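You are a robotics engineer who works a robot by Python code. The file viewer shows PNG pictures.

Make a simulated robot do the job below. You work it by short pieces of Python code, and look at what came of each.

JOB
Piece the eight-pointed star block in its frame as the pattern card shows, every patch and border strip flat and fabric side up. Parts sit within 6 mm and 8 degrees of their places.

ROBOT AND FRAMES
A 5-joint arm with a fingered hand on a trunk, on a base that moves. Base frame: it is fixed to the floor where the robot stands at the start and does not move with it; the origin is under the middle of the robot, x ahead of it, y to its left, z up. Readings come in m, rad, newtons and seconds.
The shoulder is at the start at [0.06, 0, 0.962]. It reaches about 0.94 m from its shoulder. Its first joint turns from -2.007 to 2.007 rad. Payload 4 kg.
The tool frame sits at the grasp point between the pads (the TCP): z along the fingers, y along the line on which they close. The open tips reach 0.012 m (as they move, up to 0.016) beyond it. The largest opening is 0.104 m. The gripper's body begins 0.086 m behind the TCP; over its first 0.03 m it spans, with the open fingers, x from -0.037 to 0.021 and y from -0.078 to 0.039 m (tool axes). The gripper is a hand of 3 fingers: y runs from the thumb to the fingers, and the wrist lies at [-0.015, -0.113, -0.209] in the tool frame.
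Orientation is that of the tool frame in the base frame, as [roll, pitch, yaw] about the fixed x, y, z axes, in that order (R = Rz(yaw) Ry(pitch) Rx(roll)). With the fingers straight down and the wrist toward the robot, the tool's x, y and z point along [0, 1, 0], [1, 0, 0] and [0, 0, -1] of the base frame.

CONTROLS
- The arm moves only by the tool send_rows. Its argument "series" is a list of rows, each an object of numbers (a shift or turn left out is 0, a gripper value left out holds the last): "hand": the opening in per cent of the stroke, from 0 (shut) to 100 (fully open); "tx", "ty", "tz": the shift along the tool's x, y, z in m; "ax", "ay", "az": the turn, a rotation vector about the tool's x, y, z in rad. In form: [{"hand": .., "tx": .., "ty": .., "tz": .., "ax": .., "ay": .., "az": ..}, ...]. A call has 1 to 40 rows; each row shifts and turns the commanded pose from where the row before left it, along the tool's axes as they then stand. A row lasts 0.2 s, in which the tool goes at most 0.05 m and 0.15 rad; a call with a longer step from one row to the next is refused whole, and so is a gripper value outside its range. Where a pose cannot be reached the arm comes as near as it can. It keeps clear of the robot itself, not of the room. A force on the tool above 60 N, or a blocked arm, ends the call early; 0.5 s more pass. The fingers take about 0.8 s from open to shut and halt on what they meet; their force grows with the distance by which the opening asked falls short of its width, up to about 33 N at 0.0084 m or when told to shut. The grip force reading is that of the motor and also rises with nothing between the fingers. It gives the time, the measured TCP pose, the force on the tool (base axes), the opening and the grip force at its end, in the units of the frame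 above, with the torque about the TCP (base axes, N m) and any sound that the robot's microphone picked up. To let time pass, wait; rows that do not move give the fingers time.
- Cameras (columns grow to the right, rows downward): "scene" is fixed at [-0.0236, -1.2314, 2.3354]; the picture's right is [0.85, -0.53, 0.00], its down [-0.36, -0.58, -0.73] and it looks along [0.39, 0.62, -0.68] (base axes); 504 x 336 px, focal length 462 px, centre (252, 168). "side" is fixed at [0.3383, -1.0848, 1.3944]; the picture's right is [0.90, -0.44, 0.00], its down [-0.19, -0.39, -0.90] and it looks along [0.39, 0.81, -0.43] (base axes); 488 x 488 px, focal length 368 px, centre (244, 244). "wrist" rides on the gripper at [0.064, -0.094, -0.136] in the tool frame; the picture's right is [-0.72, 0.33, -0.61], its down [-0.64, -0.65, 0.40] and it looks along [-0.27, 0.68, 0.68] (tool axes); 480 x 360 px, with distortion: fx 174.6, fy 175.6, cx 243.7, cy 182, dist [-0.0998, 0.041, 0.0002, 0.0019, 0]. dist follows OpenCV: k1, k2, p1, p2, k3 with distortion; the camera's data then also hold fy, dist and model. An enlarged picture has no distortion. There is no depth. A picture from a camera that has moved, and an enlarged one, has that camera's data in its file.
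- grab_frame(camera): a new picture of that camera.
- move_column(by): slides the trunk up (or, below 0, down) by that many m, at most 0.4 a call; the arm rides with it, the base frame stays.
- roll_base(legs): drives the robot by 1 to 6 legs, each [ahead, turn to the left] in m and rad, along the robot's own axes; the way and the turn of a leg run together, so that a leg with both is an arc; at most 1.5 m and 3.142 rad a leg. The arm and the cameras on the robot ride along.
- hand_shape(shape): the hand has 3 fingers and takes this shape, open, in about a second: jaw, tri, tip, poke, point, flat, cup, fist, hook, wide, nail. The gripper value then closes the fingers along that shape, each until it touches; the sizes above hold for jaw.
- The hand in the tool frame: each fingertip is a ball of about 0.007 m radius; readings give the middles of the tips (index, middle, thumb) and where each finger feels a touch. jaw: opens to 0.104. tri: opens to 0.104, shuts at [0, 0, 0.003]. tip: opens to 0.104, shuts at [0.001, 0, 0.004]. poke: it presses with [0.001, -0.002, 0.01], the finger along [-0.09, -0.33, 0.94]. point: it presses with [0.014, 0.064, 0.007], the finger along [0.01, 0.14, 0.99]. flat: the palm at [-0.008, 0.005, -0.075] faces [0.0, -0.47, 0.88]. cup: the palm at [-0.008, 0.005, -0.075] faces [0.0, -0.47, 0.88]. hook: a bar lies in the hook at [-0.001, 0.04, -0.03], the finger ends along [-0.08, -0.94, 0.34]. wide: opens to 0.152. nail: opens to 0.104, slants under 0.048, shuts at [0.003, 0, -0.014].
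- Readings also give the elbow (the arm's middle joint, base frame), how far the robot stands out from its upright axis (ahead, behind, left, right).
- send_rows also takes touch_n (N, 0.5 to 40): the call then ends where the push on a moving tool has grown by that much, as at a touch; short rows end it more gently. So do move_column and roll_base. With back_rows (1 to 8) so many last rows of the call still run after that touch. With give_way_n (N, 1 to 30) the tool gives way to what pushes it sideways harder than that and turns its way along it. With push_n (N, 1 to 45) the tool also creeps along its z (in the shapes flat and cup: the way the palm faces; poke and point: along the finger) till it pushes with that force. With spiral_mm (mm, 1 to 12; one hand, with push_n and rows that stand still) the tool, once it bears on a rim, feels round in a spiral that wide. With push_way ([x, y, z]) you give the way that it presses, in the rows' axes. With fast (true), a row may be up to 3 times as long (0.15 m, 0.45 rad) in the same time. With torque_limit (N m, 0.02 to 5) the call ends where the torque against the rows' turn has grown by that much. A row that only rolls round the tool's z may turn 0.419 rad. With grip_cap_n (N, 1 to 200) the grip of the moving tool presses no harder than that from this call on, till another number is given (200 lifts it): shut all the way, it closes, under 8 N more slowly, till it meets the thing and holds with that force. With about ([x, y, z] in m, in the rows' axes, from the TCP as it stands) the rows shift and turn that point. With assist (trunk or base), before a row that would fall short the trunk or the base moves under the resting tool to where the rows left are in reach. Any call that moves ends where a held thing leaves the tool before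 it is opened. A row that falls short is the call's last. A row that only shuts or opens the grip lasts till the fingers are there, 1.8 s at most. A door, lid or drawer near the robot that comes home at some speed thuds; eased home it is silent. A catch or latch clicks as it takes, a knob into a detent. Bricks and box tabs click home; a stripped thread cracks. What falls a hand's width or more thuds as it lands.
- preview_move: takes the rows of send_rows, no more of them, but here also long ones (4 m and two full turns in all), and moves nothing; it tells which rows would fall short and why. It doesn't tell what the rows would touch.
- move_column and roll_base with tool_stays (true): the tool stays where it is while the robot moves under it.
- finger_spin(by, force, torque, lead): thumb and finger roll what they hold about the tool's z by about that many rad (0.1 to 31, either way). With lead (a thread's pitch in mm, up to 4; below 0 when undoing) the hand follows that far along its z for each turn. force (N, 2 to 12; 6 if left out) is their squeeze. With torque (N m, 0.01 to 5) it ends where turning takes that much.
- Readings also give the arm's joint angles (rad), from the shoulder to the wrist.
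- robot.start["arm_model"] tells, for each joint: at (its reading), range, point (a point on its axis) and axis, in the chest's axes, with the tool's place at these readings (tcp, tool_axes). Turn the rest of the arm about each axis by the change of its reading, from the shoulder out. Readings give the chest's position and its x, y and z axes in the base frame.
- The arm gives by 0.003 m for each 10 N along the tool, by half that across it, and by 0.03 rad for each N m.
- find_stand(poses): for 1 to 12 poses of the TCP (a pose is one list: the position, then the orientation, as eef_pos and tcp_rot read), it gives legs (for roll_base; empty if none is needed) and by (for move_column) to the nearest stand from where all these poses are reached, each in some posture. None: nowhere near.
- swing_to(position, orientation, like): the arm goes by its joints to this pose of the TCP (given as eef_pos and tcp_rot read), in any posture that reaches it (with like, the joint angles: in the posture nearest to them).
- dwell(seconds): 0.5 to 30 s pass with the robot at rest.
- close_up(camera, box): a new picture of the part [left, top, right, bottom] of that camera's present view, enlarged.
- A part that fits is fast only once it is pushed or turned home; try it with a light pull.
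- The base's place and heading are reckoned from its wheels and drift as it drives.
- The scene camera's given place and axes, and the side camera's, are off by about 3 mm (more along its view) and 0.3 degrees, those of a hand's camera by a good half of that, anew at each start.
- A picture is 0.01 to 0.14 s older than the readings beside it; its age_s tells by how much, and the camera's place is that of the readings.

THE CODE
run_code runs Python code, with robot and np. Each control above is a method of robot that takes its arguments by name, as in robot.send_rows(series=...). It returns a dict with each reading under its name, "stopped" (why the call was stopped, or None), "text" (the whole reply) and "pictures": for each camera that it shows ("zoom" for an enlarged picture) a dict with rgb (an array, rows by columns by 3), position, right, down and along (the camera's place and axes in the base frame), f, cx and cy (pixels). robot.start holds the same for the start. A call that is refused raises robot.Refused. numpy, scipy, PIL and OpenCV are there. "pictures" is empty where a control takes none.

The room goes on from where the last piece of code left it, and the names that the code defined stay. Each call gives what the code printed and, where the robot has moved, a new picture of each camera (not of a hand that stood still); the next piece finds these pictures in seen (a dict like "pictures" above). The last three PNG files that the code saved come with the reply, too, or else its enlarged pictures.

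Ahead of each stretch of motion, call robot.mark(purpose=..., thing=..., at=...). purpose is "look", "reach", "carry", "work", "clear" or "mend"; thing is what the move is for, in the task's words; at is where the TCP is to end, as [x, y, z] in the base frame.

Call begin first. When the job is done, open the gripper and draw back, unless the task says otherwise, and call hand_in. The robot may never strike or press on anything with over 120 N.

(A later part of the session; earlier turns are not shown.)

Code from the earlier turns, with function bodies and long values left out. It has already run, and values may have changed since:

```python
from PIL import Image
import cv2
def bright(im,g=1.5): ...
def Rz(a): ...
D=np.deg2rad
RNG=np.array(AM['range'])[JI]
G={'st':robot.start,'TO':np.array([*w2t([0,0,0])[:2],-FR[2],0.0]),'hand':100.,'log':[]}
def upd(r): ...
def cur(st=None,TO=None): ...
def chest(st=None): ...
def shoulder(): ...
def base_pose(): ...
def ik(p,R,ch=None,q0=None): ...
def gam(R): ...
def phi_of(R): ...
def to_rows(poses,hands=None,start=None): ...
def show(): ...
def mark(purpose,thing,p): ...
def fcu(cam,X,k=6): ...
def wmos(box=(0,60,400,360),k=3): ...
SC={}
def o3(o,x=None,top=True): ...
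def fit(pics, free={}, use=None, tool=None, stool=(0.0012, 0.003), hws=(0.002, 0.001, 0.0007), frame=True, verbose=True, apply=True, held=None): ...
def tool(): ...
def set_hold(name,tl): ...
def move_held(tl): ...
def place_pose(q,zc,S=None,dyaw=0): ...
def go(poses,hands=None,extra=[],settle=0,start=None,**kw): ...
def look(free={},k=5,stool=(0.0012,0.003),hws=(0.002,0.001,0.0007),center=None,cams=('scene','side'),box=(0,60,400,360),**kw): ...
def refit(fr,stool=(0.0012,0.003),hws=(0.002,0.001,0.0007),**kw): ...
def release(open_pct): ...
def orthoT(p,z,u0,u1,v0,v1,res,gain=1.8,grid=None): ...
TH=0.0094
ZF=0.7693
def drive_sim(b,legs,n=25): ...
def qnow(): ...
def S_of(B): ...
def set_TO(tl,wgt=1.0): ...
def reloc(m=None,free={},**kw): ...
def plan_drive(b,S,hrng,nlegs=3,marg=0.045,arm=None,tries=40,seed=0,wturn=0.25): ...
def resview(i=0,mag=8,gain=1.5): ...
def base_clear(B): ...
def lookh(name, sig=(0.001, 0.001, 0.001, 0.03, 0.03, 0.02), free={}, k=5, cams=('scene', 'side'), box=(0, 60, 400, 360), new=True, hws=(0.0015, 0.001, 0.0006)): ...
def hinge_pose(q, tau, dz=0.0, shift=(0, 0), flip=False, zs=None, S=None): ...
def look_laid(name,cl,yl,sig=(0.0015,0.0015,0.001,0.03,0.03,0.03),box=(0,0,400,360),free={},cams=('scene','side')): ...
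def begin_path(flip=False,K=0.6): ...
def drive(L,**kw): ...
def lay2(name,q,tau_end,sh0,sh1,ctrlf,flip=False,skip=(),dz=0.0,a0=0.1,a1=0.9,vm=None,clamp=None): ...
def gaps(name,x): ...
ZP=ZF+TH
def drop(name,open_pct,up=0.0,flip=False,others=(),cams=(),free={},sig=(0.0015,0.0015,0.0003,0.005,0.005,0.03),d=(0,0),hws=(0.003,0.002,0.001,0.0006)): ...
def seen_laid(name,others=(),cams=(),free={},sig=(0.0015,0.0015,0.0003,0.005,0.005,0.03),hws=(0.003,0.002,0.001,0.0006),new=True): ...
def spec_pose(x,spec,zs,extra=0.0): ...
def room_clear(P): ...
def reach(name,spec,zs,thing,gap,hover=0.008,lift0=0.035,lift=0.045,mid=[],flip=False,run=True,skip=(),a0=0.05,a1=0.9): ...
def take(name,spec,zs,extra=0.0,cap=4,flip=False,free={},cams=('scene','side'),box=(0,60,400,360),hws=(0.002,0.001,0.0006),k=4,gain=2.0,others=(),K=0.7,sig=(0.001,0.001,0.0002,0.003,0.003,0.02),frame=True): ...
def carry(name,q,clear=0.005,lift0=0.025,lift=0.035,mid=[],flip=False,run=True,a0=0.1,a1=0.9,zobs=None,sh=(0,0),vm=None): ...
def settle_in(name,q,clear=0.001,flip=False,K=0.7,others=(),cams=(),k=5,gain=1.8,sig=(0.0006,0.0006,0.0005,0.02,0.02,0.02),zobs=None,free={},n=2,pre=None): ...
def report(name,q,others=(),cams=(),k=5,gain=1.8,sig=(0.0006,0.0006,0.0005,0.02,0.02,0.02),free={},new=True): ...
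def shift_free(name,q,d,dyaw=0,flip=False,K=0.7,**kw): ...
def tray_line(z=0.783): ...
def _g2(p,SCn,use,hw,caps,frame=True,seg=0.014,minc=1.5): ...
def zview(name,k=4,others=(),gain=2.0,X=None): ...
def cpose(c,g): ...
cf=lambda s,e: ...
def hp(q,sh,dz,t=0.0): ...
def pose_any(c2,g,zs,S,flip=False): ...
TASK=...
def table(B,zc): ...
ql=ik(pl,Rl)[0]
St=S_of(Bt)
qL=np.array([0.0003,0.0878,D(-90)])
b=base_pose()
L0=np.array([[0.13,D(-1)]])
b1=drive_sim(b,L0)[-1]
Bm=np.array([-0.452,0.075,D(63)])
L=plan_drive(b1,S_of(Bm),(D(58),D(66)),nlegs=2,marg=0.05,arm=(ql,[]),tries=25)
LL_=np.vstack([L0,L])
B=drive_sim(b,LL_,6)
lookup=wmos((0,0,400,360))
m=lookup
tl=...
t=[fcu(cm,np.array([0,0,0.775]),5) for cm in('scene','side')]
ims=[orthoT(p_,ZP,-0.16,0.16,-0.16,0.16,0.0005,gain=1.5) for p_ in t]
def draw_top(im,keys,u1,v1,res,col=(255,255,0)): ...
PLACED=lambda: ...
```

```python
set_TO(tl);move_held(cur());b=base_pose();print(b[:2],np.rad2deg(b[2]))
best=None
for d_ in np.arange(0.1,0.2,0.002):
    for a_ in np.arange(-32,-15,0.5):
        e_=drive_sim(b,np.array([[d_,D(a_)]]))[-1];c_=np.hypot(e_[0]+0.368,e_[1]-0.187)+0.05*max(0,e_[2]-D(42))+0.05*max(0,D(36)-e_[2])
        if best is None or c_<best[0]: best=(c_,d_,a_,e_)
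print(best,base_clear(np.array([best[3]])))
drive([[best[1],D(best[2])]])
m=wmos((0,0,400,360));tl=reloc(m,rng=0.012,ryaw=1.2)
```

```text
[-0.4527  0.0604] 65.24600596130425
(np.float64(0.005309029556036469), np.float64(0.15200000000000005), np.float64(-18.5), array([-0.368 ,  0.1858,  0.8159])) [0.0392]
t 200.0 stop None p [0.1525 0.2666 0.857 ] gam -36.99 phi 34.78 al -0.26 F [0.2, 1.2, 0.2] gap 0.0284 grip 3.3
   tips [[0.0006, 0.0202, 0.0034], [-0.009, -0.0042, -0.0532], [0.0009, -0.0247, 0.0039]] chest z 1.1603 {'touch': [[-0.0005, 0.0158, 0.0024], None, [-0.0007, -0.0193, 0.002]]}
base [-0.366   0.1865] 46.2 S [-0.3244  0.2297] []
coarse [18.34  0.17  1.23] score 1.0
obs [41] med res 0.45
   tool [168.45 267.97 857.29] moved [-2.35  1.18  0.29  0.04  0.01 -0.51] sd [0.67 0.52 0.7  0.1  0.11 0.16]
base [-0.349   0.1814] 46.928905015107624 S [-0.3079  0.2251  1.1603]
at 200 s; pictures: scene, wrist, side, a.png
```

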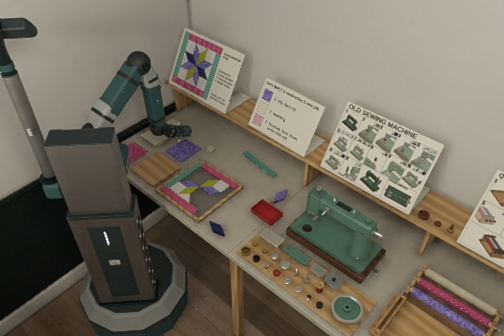

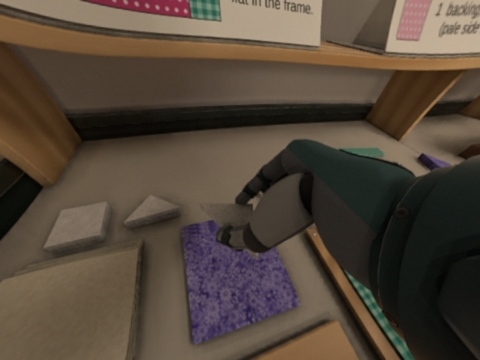

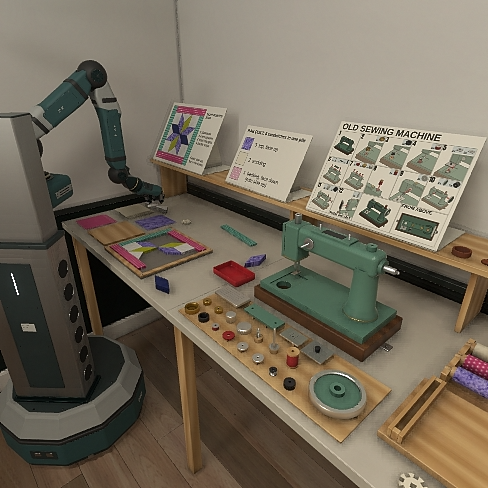

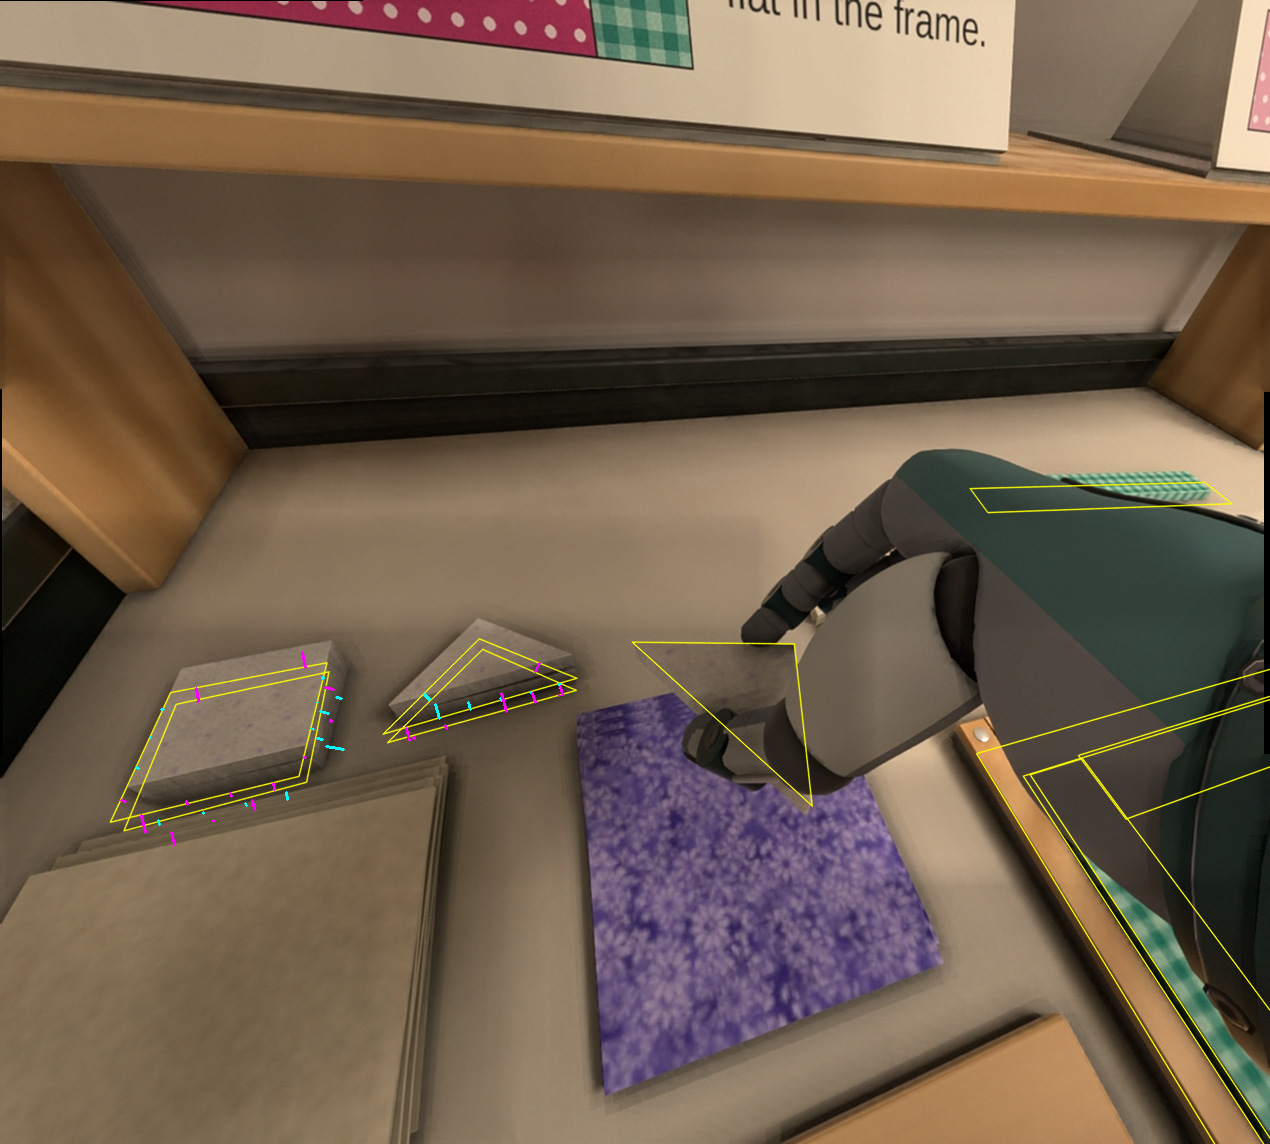

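```python
import inspect
p,R=cur()
print(p, np.degrees(gam(R)))
set_TO((np.array([0.1525,0.2666,p[2]]),Rz(D(-36.99)-gam(R))@R))
p,R=cur(); print(p,np.degrees(gam(R)), base_pose(), shoulder())
names=[k for k,v in globals().items() if inspect.isfunction(v)]
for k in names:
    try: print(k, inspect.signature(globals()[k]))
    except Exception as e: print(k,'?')
print(G.keys())
```

```text
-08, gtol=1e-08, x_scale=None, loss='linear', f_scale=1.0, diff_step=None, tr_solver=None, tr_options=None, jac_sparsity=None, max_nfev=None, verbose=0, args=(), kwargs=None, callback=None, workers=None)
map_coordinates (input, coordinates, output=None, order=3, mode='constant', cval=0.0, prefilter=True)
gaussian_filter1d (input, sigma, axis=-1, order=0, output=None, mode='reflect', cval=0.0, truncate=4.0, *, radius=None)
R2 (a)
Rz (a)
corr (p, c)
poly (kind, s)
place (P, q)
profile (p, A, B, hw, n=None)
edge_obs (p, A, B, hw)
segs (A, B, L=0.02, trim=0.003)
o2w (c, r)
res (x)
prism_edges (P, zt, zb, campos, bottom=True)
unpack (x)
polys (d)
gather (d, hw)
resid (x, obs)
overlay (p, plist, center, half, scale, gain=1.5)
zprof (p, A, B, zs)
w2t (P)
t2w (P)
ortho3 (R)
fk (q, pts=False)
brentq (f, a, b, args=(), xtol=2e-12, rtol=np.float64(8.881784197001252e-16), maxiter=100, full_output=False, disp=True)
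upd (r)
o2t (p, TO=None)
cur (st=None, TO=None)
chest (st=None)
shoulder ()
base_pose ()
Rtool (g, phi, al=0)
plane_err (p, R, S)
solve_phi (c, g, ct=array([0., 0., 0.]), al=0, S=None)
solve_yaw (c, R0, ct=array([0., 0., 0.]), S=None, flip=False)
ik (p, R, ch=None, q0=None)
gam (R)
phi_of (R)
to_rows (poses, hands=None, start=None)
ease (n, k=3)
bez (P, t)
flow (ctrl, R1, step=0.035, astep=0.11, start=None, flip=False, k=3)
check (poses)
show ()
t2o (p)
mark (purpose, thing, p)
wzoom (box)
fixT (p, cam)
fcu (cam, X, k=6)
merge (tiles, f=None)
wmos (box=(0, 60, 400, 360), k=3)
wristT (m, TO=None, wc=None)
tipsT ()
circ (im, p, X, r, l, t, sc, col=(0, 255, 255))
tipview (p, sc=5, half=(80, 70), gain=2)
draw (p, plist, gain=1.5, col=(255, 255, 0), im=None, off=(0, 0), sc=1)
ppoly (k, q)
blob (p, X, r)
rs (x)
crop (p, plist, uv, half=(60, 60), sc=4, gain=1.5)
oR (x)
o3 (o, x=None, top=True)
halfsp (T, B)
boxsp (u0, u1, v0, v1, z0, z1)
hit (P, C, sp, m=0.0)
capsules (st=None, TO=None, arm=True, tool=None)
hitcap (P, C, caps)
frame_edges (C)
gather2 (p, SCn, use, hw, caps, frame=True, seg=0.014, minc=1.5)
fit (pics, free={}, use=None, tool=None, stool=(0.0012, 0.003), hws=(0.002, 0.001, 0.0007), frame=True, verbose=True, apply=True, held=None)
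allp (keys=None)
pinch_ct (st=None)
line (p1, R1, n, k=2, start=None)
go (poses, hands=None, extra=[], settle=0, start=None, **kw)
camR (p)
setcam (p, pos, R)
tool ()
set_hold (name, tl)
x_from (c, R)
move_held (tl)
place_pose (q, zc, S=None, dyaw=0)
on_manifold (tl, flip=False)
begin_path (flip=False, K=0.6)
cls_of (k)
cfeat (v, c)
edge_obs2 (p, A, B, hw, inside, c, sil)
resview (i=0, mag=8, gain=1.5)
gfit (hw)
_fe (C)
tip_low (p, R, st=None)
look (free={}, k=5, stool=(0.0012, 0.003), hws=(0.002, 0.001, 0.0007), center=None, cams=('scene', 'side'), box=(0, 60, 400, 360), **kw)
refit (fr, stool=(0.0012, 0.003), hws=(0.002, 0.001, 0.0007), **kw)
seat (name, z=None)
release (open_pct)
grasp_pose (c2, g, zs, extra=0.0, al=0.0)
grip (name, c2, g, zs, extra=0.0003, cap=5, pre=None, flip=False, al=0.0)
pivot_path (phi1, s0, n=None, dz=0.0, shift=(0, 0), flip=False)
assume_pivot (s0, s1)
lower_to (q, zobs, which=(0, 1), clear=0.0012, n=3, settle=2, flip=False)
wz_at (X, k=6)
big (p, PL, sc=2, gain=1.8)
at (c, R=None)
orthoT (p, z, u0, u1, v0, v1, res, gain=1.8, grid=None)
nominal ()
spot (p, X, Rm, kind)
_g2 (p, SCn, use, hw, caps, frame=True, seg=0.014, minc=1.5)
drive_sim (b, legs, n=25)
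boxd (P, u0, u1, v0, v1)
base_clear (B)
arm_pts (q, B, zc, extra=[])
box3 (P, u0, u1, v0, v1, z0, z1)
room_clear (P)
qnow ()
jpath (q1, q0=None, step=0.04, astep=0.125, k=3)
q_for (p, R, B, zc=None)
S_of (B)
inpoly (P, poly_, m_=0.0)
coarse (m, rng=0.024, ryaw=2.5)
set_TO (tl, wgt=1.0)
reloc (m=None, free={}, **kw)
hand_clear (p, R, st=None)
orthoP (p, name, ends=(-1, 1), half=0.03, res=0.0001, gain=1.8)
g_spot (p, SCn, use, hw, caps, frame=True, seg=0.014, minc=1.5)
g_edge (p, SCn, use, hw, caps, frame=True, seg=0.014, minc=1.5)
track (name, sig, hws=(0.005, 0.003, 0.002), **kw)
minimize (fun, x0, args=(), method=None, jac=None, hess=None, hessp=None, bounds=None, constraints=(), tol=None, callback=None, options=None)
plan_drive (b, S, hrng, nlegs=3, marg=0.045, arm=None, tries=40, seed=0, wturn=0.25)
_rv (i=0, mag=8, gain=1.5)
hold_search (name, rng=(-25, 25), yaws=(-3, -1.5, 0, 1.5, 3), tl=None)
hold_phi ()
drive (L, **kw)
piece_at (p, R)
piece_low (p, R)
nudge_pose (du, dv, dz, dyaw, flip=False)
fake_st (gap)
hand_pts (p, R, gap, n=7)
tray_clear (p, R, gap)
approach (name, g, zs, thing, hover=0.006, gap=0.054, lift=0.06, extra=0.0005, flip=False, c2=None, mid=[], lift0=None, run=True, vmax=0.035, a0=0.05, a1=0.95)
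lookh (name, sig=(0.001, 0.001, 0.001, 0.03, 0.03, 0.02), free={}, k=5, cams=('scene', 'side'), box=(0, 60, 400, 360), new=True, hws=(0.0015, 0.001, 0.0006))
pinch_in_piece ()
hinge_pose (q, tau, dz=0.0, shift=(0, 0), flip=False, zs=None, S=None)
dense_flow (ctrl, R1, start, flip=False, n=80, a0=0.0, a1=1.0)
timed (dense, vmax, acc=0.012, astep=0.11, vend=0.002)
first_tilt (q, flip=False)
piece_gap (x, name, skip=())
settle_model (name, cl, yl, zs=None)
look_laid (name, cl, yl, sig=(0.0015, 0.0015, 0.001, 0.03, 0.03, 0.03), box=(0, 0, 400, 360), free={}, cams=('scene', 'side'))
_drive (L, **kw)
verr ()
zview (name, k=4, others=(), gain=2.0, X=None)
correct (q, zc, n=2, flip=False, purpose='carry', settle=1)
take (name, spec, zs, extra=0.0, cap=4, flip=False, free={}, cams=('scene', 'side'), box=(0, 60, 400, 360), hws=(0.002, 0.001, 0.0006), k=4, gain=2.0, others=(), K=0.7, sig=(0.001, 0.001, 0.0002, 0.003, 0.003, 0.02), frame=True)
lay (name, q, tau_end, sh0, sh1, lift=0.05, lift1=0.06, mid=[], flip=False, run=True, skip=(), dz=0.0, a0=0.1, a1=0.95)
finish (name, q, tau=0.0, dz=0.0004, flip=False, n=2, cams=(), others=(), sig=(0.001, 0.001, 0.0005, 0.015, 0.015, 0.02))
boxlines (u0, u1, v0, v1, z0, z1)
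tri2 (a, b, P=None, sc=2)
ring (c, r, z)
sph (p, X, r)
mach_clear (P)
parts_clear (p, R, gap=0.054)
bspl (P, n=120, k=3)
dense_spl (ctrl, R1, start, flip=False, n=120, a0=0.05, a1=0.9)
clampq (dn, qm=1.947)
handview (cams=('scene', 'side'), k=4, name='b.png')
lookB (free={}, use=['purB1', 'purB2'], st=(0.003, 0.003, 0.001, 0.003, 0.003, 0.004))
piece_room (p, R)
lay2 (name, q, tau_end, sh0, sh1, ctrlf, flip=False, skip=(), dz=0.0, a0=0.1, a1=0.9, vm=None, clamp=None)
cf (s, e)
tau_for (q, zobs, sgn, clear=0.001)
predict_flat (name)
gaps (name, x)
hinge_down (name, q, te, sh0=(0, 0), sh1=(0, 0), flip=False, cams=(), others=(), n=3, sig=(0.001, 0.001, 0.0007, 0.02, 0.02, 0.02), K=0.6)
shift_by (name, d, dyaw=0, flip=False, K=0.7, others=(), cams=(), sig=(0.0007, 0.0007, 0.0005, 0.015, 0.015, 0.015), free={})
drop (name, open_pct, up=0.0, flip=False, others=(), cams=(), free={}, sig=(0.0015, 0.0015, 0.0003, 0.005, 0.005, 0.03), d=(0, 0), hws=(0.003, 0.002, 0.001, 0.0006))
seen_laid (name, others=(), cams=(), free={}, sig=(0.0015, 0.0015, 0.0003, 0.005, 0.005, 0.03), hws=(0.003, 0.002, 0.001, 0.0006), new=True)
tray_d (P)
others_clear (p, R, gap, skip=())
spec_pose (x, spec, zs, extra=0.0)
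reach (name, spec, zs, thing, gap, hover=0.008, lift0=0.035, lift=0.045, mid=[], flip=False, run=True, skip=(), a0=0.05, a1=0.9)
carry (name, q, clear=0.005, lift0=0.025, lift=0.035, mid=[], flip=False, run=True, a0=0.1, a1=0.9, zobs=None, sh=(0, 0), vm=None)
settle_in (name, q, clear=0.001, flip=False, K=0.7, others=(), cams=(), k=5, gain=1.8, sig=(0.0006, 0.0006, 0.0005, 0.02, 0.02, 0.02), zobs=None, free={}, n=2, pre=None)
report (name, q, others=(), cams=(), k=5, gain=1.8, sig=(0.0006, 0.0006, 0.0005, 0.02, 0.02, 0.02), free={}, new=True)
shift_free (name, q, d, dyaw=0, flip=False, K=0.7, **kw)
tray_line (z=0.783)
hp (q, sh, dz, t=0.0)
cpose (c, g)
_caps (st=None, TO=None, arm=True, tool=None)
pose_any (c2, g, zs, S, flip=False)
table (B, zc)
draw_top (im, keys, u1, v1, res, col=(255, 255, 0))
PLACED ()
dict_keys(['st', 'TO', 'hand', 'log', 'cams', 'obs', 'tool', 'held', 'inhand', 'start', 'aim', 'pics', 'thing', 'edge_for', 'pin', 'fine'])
at 200 s; pictures: none, as the robot has not moved
```

```python
p,R=cur(); print(p,np.degrees(gam(R)), base_pose(), shoulder())
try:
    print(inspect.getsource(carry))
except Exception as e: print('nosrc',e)
m=wmos((0,0,400,360))
out=fit([m],use=['sqB1','sqB2','triB1','triB2','teal2','teal1'],stool=(0.005,0.005,0.001,0.002,0.002,0.01),hws=(0.008,0.005,0.003,0.002,0.001))
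print(type(out), out if not isinstance(out,tuple) else [type(o) for o in out])
```

```text
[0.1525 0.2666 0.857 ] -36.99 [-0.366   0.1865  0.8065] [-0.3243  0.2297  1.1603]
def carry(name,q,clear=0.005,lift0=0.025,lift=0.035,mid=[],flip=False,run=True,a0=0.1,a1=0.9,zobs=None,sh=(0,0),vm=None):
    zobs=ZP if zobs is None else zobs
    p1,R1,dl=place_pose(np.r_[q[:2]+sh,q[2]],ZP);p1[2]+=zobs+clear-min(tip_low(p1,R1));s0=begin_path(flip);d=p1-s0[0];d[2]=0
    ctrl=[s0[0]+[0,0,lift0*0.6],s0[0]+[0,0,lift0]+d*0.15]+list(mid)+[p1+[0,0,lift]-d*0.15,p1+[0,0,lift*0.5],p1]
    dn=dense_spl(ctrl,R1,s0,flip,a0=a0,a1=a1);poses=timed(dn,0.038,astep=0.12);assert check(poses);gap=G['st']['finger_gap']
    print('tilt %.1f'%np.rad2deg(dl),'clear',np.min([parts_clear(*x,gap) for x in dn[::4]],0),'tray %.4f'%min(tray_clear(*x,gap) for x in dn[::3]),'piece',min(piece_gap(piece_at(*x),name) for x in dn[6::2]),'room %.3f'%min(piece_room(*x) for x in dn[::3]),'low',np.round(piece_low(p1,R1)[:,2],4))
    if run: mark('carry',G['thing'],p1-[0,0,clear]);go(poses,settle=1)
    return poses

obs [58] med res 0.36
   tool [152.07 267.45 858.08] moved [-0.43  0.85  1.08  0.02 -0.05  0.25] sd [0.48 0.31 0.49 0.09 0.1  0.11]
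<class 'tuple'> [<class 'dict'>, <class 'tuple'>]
at 200 s; pictures: 1329_zoom.png, 1330_zoom.png, 1331_zoom.png
```

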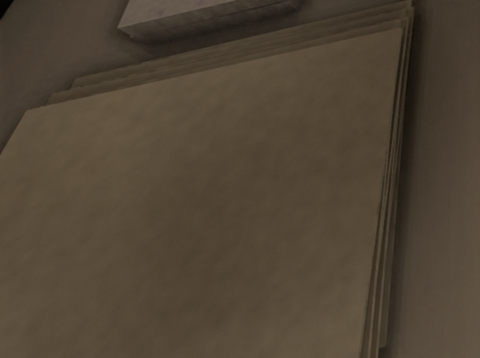

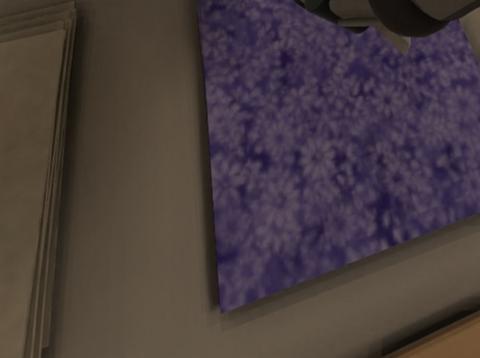

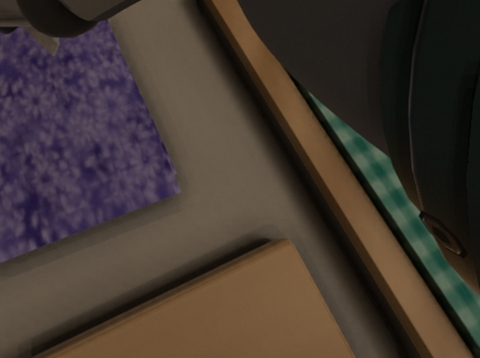

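```python
tl=out[1]; set_TO(tl); G['tool']=tl; move_held(tl)
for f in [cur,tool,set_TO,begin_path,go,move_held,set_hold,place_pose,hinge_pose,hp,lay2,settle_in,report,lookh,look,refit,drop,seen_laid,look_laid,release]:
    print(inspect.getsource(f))
```

```text
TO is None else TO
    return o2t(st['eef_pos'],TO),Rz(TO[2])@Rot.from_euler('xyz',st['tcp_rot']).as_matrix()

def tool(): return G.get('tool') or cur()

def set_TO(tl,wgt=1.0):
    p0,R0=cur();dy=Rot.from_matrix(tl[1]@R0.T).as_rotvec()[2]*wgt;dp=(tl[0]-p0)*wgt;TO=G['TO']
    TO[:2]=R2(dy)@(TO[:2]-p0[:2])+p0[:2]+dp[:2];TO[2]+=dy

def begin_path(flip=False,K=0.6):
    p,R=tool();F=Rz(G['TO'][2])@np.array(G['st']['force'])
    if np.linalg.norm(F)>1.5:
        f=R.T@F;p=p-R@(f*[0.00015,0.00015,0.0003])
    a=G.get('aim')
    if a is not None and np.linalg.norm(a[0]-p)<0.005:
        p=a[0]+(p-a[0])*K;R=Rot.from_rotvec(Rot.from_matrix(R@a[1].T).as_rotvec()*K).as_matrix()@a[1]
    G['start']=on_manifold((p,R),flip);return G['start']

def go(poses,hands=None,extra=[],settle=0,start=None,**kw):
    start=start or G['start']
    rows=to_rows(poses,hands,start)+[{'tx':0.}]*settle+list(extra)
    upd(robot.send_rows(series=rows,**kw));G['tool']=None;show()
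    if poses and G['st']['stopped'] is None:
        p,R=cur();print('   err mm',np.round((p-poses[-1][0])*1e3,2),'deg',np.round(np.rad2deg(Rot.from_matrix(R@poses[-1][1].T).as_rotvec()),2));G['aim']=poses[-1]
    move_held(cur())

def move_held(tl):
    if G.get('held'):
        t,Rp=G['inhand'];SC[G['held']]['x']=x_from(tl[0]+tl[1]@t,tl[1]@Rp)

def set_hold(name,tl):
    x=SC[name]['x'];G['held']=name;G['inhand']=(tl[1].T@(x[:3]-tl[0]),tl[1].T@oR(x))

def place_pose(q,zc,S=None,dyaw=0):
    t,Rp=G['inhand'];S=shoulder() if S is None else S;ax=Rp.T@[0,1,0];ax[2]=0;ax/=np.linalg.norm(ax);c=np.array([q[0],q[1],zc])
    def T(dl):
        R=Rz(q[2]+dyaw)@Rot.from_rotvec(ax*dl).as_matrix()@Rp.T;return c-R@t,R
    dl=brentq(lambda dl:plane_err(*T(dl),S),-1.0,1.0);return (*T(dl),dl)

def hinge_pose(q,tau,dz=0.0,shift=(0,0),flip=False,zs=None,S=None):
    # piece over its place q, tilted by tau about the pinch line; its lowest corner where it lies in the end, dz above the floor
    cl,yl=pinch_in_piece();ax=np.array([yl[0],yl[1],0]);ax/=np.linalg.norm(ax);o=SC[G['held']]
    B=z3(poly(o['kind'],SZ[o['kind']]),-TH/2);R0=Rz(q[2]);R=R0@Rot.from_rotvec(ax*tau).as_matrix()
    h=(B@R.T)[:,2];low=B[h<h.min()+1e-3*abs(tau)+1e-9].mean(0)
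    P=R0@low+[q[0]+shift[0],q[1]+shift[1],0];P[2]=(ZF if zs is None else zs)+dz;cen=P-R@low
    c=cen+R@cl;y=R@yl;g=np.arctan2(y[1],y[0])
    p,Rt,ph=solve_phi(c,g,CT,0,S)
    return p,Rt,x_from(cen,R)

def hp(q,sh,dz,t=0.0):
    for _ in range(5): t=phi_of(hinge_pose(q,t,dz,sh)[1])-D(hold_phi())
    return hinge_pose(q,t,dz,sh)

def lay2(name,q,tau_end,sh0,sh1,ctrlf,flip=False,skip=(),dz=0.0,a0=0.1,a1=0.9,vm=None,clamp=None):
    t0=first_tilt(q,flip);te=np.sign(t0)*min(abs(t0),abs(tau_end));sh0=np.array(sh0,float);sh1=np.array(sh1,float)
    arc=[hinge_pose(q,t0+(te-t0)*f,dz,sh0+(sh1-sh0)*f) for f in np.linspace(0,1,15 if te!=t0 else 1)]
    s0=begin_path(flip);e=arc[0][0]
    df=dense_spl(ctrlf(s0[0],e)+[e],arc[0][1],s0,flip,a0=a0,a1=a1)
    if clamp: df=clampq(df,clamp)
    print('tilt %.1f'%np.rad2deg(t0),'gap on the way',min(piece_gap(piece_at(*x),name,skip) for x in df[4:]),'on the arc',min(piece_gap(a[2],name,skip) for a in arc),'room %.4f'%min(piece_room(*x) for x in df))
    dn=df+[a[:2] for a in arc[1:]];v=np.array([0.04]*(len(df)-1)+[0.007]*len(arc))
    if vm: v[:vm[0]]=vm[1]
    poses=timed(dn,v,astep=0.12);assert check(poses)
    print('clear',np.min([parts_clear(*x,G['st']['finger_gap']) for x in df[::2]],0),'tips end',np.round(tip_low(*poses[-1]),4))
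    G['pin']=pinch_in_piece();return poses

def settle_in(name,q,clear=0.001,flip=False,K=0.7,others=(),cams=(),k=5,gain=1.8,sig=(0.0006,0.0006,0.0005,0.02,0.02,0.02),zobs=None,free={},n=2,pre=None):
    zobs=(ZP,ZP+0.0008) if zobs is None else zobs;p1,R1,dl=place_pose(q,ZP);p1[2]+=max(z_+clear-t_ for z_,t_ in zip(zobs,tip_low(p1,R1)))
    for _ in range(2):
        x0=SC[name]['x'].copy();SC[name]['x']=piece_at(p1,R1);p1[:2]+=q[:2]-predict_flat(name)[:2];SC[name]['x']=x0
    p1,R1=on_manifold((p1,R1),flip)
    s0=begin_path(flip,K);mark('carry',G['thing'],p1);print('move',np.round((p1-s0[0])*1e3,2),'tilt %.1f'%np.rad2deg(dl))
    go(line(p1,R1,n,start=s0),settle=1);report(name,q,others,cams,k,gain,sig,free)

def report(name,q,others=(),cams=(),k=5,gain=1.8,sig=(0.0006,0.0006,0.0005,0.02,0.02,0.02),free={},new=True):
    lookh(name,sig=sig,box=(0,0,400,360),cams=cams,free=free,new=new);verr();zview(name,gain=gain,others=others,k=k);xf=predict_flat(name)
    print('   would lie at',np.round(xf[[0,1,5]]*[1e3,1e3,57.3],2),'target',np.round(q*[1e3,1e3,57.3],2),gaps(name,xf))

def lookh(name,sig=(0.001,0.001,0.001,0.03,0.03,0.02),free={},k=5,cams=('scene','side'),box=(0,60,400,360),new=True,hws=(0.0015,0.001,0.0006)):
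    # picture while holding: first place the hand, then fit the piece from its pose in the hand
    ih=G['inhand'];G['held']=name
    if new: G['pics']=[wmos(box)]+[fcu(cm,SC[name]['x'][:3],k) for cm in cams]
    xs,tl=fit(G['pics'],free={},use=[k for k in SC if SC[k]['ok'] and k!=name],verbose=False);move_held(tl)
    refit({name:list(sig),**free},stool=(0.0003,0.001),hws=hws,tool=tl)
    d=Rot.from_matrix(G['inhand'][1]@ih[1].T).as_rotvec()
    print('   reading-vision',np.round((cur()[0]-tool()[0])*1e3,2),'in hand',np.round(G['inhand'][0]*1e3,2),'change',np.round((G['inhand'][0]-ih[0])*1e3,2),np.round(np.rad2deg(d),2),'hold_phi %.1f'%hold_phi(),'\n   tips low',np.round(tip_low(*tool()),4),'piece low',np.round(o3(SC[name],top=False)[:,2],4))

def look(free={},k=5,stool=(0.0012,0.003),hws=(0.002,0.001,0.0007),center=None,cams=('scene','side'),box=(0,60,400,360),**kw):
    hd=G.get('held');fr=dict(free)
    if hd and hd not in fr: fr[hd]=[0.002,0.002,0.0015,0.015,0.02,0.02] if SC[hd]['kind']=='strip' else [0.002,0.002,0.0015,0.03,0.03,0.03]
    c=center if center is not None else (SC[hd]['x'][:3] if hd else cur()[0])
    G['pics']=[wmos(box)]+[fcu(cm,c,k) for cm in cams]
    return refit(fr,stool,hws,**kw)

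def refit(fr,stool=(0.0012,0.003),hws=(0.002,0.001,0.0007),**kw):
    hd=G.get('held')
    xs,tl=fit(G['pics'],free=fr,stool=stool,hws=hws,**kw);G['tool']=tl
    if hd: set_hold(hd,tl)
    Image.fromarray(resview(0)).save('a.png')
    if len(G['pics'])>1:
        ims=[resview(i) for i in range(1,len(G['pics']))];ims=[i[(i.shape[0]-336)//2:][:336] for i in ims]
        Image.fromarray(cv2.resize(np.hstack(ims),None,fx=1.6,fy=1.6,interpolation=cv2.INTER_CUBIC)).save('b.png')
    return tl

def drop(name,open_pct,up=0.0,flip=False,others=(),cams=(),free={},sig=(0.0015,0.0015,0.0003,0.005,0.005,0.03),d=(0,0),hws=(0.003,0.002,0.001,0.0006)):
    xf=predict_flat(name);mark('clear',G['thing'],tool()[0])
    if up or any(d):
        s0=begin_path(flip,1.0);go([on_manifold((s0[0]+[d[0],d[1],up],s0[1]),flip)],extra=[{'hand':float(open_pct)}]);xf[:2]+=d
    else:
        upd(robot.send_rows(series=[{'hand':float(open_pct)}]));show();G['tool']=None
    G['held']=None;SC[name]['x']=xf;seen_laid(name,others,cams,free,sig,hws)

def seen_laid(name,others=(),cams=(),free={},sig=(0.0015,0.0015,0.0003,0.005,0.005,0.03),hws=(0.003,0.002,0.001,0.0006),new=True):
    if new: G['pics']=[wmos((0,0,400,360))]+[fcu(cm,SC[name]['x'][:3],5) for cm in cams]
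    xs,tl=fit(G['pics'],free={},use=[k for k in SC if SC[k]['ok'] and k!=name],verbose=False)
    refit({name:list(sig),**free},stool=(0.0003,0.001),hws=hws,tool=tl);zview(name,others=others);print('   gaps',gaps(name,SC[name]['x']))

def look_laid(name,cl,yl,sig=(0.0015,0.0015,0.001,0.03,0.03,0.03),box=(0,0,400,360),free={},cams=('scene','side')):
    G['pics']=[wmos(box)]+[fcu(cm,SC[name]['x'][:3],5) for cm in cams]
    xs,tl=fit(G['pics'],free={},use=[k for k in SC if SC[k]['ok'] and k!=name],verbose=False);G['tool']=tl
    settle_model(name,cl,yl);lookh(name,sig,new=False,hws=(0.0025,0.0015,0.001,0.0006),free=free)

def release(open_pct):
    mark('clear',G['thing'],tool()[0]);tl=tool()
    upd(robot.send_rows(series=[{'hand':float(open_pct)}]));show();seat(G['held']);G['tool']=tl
at 200 s; pictures: none, as the robot has not moved
```

```python
a=robot.grab_frame(camera='scene')['pictures']['scene'];b=robot.grab_frame(camera='side')['pictures']['side']
Image.fromarray(cv2.resize(bright(a['rgb'],1.4),None,fx=2,fy=2,interpolation=cv2.INTER_CUBIC)).save('b.png')
Image.fromarray(cv2.resize(bright(b['rgb'],1.4),None,fx=2,fy=2,interpolation=cv2.INTER_CUBIC)).save('c.png')
z=fcu('scene',np.array([0,0,ZP]),5);im=orthoT(z,ZP,-0.16,0.16,-0.16,0.16,0.0004);Image.fromarray(draw_top(im,PLACED(),0.16,0.16,0.0004)).save('a.png')
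print(TASK); table(base_pose(),chest()[0][2]); print(RNG, np.degrees(qnow()), chest()[0])
p1,R1,dl=place_pose(qL,ZP);print(p1,np.degrees([gam(R1),phi_of(R1),dl]),np.degrees(ik(p1,R1)[0]),ik(p1,R1)[1:])
```

```text
{'triL': ((0.003, 0.086), -67.5, 0.7787), 'teal_pick': ((0.323, -0.095), -7.4, 0.7615), 'teal': ((-0.016, -0.118), -90, 0.7753), 'triB_M': ((0.246, 0.37), -16, 0.7615), 'triB_P': ((0.245, 0.376), 29, 0.7615), 'triR': ((-0.003, -0.086), 112.5, 0.7787), 'triF': ((0.086, 0.003), 157.5, 0.7787), 'navy_pick': ((-0.12, -0.237), -28, 0.7615), 'navyL': ((0.021, 0.051), -45, 0.7787), 'navyR': ((-0.02, -0.05), -45, 0.7693), 'purA_pick': ((0.212, -0.32), -67.5, 0.7615), 'purF': ((0.051, 0.021), -45, 0.7787), 'purN': ((-0.05, -0.02), -45, 0.7787), 'sqB_pick': ((0.241, 0.455), 2.7, 0.7615), 'sqB_pick2': ((0.241, 0.487), 2.7, 0.7615), 'sqF': ((0.072, 0.055), 0, 0.7787), 'sqN': ((-0.055, -0.071), -90, 0.7787)}
base [-0.366  0.185] 46.0 S [-0.325  0.229  1.16 ] clear 0.040
   triL       phi  35.8 dist 0.277 ok 1 [ 76.  63. 146. -78.  50.]
   teal_pick  phi -15.1 dist 0.630 ok 1 [ 73.  74.  63.   3. -24.]
   teal       phi  34.5 dist 0.359 ok 1 [100.  58. 130. -58.  49.]
   triB_M     phi  22.2 dist 0.486 ok 1 [ 36.  61. 104. -27.  34.]
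   triB_P     phi -11.4 dist 0.504 ok 1 [ 32.  60. 100. -18. -19.]
   triR       phi  23.1 dist 0.622 ok 1 [  86.   73.   66.   83. -145.]
   triF       phi  -3.7 dist 0.603 ok 0 [ 74.  68.  73.  76. 174.]
   navy_pick  phi -33.6 dist 0.409 ok 1 [111.  58. 121. -47. -48.]
   navyL      phi  10.8 dist 0.313 ok 1 [ 77.  50. 139. -48.  18.]
   navyR      phi   0.3 dist 0.344 ok 1 [ 91.  51. 133. -41.   1.]
   purA_pick  phi  15.6 dist 0.663 ok 1 [94. 82. 49. 10. 25.]
   purF       phi   9.8 dist 0.349 ok 1 [ 79.  50. 132. -41.  16.]
   purN       phi   0.3 dist 0.303 ok 1 [ 91.  49. 141. -47.   1.]
   sqB_pick   phi  12.9 dist 0.517 ok 1 [ 27.  62.  97. -17.  21.]
   sqB_pick2  phi  15.2 dist 0.526 ok 1 [ 25.  63.  95. -17.  24.]
   sqF        phi -18.6 dist 0.350 ok 1 [ 69.  50. 132. -43. -29.]
   sqN        phi  34.0 dist 0.310 ok 1 [100.  59. 140. -67.  48.]
[[-1.9548  1.9548]
 [-0.3142  2.7053]
 [ 0.0349  2.5656]
 [-2.0071  2.0071]
 [-3.002   3.002 ]] [ 46.1804  45.0918 134.4732 -48.816   48.816 ] [-0.3661  0.1851  1.1602]
[0.0027 0.0837 0.7857] [-66.9105  34.4607  -0.6243] [ 76.1957  62.7584 144.8171 -75.9757  49.1602] ((np.float64(5.84983619701651e-05), 7.036918133261447e-05), np.float64(0.2814137509116353), True)
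at 200 s; pictures: b.png, c.png, a.png
```

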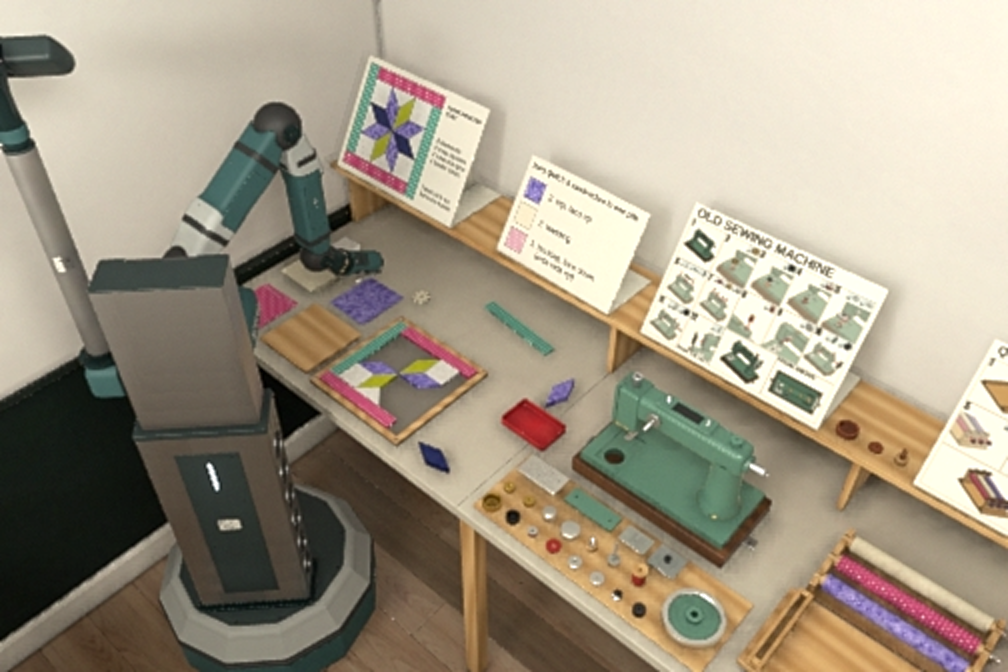

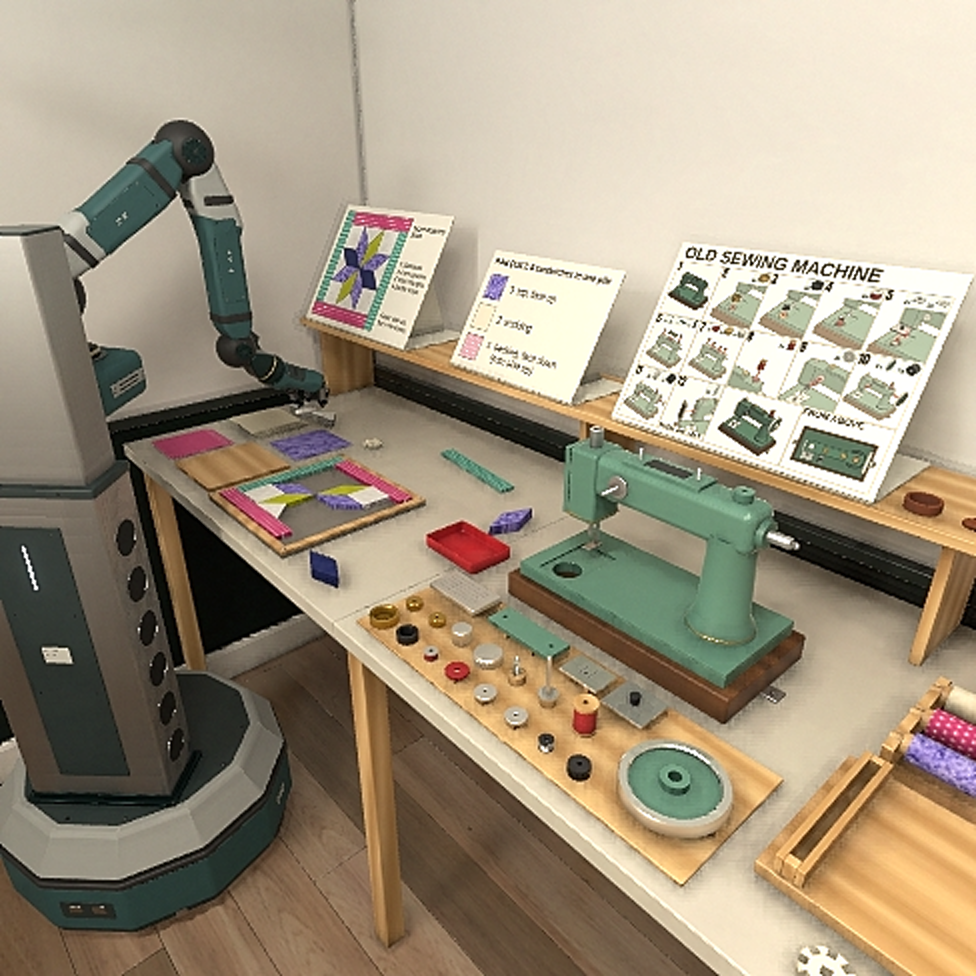

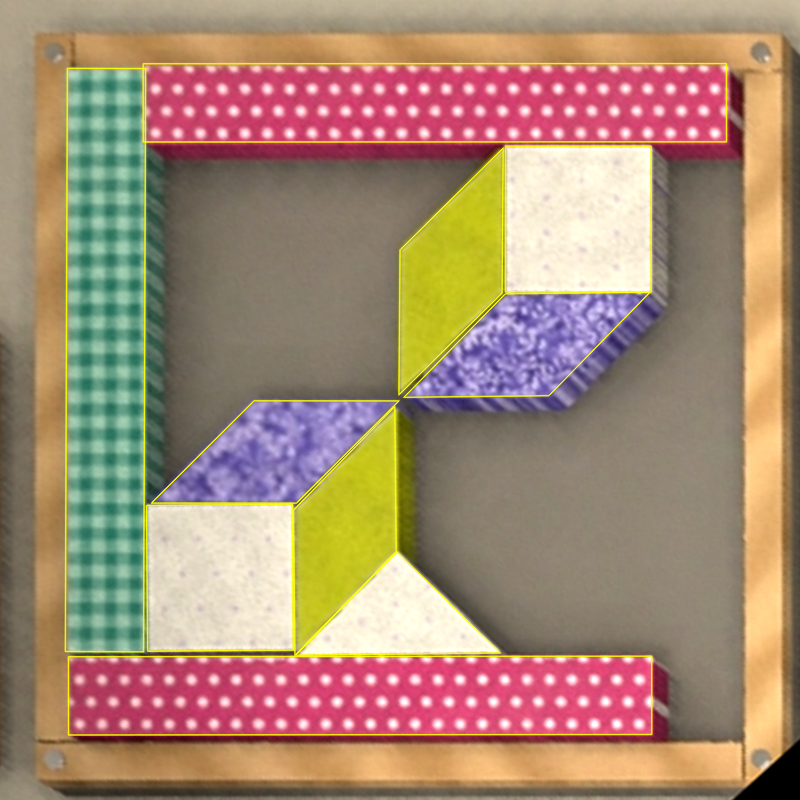

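```python
z=robot.close_up(camera='side',box=[148,95,236,183])['pictures']['zoom']
Image.fromarray(cv2.resize(z['rgb'],None,fx=1.8,fy=1.8,interpolation=cv2.INTER_CUBIC)).save('a.png')
G['fine']=('triA2',)
print(gaps('triA2',np.r_[qL[:2],ZF+TH/2,0,0,qL[2]]))
poses=carry('triA2',qL,clear=0.008,lift0=0.004,lift=0.03,run=False)
for x in poses: print(np.round(x[0],3),np.degrees(ik(*x)[0]).round(0))
rows=to_rows(poses,start=G['start']);print(robot.preview_move(series=rows)['text'])
```

```text
{'teal1': 0.65, 'sqA2': 1.59, 'purB1': 1.86}
n 11 bad [5, 6, 7, 8] q_end [ 1.3299  1.0527  2.5537 -1.3095  0.858 ] wrist dist 0.262 0.331
Traceback (most recent call last):
  File "code166", line 6, in <module>
    poses=carry('triA2',qL,clear=0.008,lift0=0.004,lift=0.03,run=False)
  File "code124", line 5, in carry
    dn=dense_spl(ctrl,R1,s0,flip,a0=a0,a1=a1);poses=timed(dn,0.038,astep=0.12);assert check(poses);gap=G['st']['finger_gap']
                                                                                      ~~~~~^^^^^^^
AssertionError
at 200 s; pictures: a.png
```

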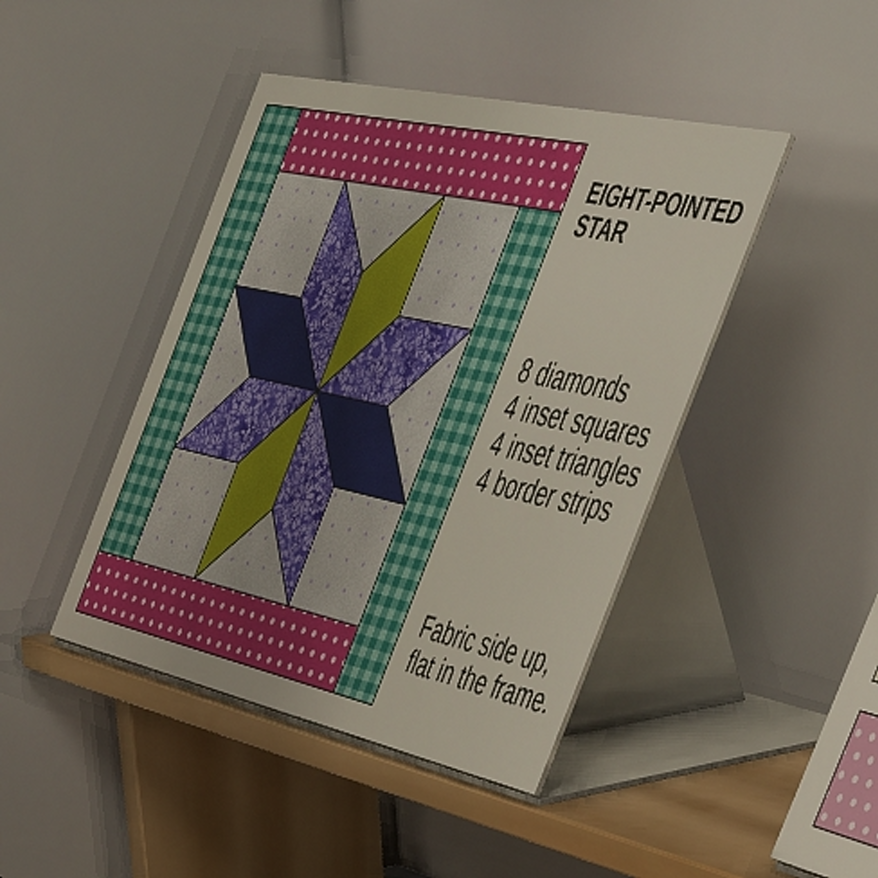

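```python
b=base_pose()
for h,z in[(40,1.2),(40,1.22)]:
    table(np.array([b[0],b[1],D(h)]),z)
print([l for l in robot.start['text'].split('\n') if 'trunk' in l.lower() or 'column' in l.lower()])
print({k:v for k,v in G['st'].items() if k not in('pictures','text')})
```

```text
base [-0.366  0.185] 40.0 S [-0.32   0.224  1.2  ] clear 0.040
   triL       phi  36.2 dist 0.305 ok 1 [ 69.  72. 140. -83.  51.]
   teal_pick  phi -14.9 dist 0.637 ok 1 [ 66.  79.  61.   1. -24.]
   teal       phi  34.4 dist 0.379 ok 1 [ 93.  66. 127. -61.  49.]
   triB_M     phi  22.7 dist 0.500 ok 1 [ 29.  67. 101. -30.  35.]
   triB_P     phi -11.0 dist 0.517 ok 1 [ 25.  65.  97. -20. -18.]
   triR       phi  23.2 dist 0.629 ok 1 [  80.   78.   64.   81. -145.]
   triF       phi  -3.5 dist 0.609 ok 0 [ 67.  73.  71.  73. 174.]
   navy_pick  phi -33.9 dist 0.425 ok 1 [104.  65. 117. -51. -48.]
   navyL      phi  11.0 dist 0.331 ok 1 [ 71.  58. 136. -53.  18.]
   navyR      phi   0.3 dist 0.360 ok 1 [ 85.  58. 130. -46.   1.]
   purA_pick  phi  15.6 dist 0.669 ok 1 [88. 87. 45.  8. 25.]
   purF       phi  10.0 dist 0.364 ok 1 [ 72.  58. 130. -45.  16.]
   purN       phi   0.4 dist 0.320 ok 1 [ 85.  57. 138. -52.   1.]
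   sqB_pick   phi  13.4 dist 0.530 ok 1 [ 20.  67.  94. -20.  22.]
   sqB_pick2  phi  15.7 dist 0.539 ok 1 [ 18.  68.  91. -19.  25.]
   sqF        phi -18.3 dist 0.366 ok 1 [ 63.  58. 129. -48. -29.]
   sqN        phi  33.8 dist 0.333 ok 1 [ 94.  67. 135. -71.  48.]
base [-0.366  0.185] 40.0 S [-0.32   0.224  1.22 ] clear 0.040
   triL       phi  36.2 dist 0.322 ok 1 [ 69.  76. 137. -83.  51.]
   teal_pick  phi -14.9 dist 0.644 ok 1 [ 66.  82.  58.   0. -24.]
   teal       phi  34.4 dist 0.392 ok 1 [ 93.  69. 124. -62.  49.]
   triB_M     phi  22.7 dist 0.510 ok 1 [ 29.  70.  98. -31.  35.]
   triB_P     phi -11.0 dist 0.526 ok 1 [ 25.  69.  95. -21. -18.]
   triR       phi  23.2 dist 0.636 ok 1 [  80.   81.   61.   81. -145.]
   triF       phi  -3.5 dist 0.615 ok 0 [ 67.  76.  69.  73. 174.]
   navy_pick  phi -33.9 dist 0.437 ok 1 [104.  68. 115. -52. -48.]
   navyL      phi  11.0 dist 0.343 ok 1 [ 71.  62. 133. -54.  18.]
   navyR      phi   0.3 dist 0.372 ok 1 [ 85.  62. 128. -47.   1.]
   purA_pick  phi  15.6 dist 0.677 ok 1 [88. 91. 41.  9. 25.]
   purF       phi  10.0 dist 0.376 ok 1 [ 72.  61. 127. -47.  16.]
   purN       phi   0.4 dist 0.333 ok 1 [ 85.  61. 135. -54.   1.]
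   sqB_pick   phi  13.4 dist 0.539 ok 1 [ 20.  70.  91. -21.  22.]
   sqB_pick2  phi  15.7 dist 0.548 ok 1 [ 18.  72.  89. -20.  25.]
   sqF        phi -18.3 dist 0.377 ok 1 [ 63.  61. 127. -49. -29.]
   sqN        phi  33.8 dist 0.348 ok 1 [ 94.  71. 133. -72.  48.]
['trunk travel left (down, up): [-0.475, 0.515]']
{'stopped': None, 't': 200.0, 'eef_pos': [0.6602, 0.4909, 0.8571], 'tcp_rot': [3.136, -0.607, 1.211], 'force': [0.2, 1.2, 0.2], 'wrist_torque': [-0.03, 0.0, 0.02], 'finger_gap': 0.0284, 'gripper_force': 3.3, 'shape': 'tip', 'fingertips': [[0.0006, 0.0202, 0.0034], [-0.009, -0.0042, -0.0532], [0.0009, -0.0247, 0.0039]], 'touch': [[-0.0005, 0.0158, 0.0024], None, [-0.0007, -0.0193, 0.002]], 'joint angles': [0.806, 0.787, 0.0, 2.347, 0.0, -0.852, 0.852], 'elbow': [0.4688, 0.3987, 1.3753], 'trunk travel left (down, up)': [-0.675, 0.315], 'robot x, y, heading': [0.1832, 0.2697, 1.09], 'stands out': [0.432, 0.286, 0.326, 0.368], 'chest position': [0.1846, 0.2694, 1.1603], 'chest axes': [[0.4633, 0.8862, 0.0001], [-0.8862, 0.4633, 0.0], [0.0, -0.0001, 1.0]]}
at 200 s; pictures: none, as the robot has not moved
```

```python
p1,R1,dl=place_pose(qL,ZP);mark('carry',G['thing'],p1)
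drive([(0,-D(6))])
r=robot.move_column(by=0.05,tool_stays=True);upd(r);G['tool']=None;G['aim']=None;move_held(cur());show();print(r['text'][:300])
m=wmos((0,0,400,360))
xs,tl=fit([m],use=['sqB1','sqB2','triB1','triB2','teal2','teal1','pink1'],stool=(0.005,0.005,0.001,0.002,0.002,0.01),hws=(0.005,0.003,0.002,0.001))
G['pics']=[m];Image.fromarray(resview(0)).save('a.png')
```

```text
t 201.0 stop None p [0.1574 0.2136 0.857 ] gam -42.45 phi 34.66 al -0.40 F [-0.2, 0.0, -0.2] gap 0.0284 grip 2.9
   tips [[0.0006, 0.0202, 0.0034], [-0.009, -0.0042, -0.0532], [0.0009, -0.0247, 0.0039]] chest z 1.1603 {'touch': [[-0.0005, 0.0168, 0.0027], None, [-0.0007, -0.019, 0.0021]]}
base [-0.366   0.1853] 40.6 S [-0.3204  0.2242] []
t 202.4 stop None p [0.1572 0.2138 0.8569] gam -42.45 phi 34.66 al -0.40 F [0.0, -0.3, 0.6] gap 0.0284 grip 3.4
   tips [[0.0006, 0.0202, 0.0034], [-0.009, -0.0042, -0.0532], [0.0009, -0.0247, 0.0039]] chest z 1.2097 {'touch': [[-0.0005, 0.016, 0.0031], None, [-0.0014, -0.019, 0.002]]}
t: 202.4
eef_pos: [0.6799, 0.4407, 0.857]
tcp_rot: [3.133, -0.605, 1.113]
force: [0.0, -0.3, 0.6]
wrist_torque: [0.0, 0.01, -0.01]
finger_gap: 0.0284
gripper_force: 3.4
shape: tip
fingertips: [[0.0006, 0.0202, 0.0034], [-0.009, -0.0042, -0.0532], [0.0009, -0.0247, 0.0039]]
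touch: [[-0.0005, 0.016, 0
obs [60] med res 0.46
   tool [158.49 215.33 857.19] moved [ 1.27  1.56  0.29  0.14 -0.05  0.04] sd [0.18 0.3  0.21 0.09 0.1  0.05]
at 202 s; pictures: scene, wrist, side, a.png
```

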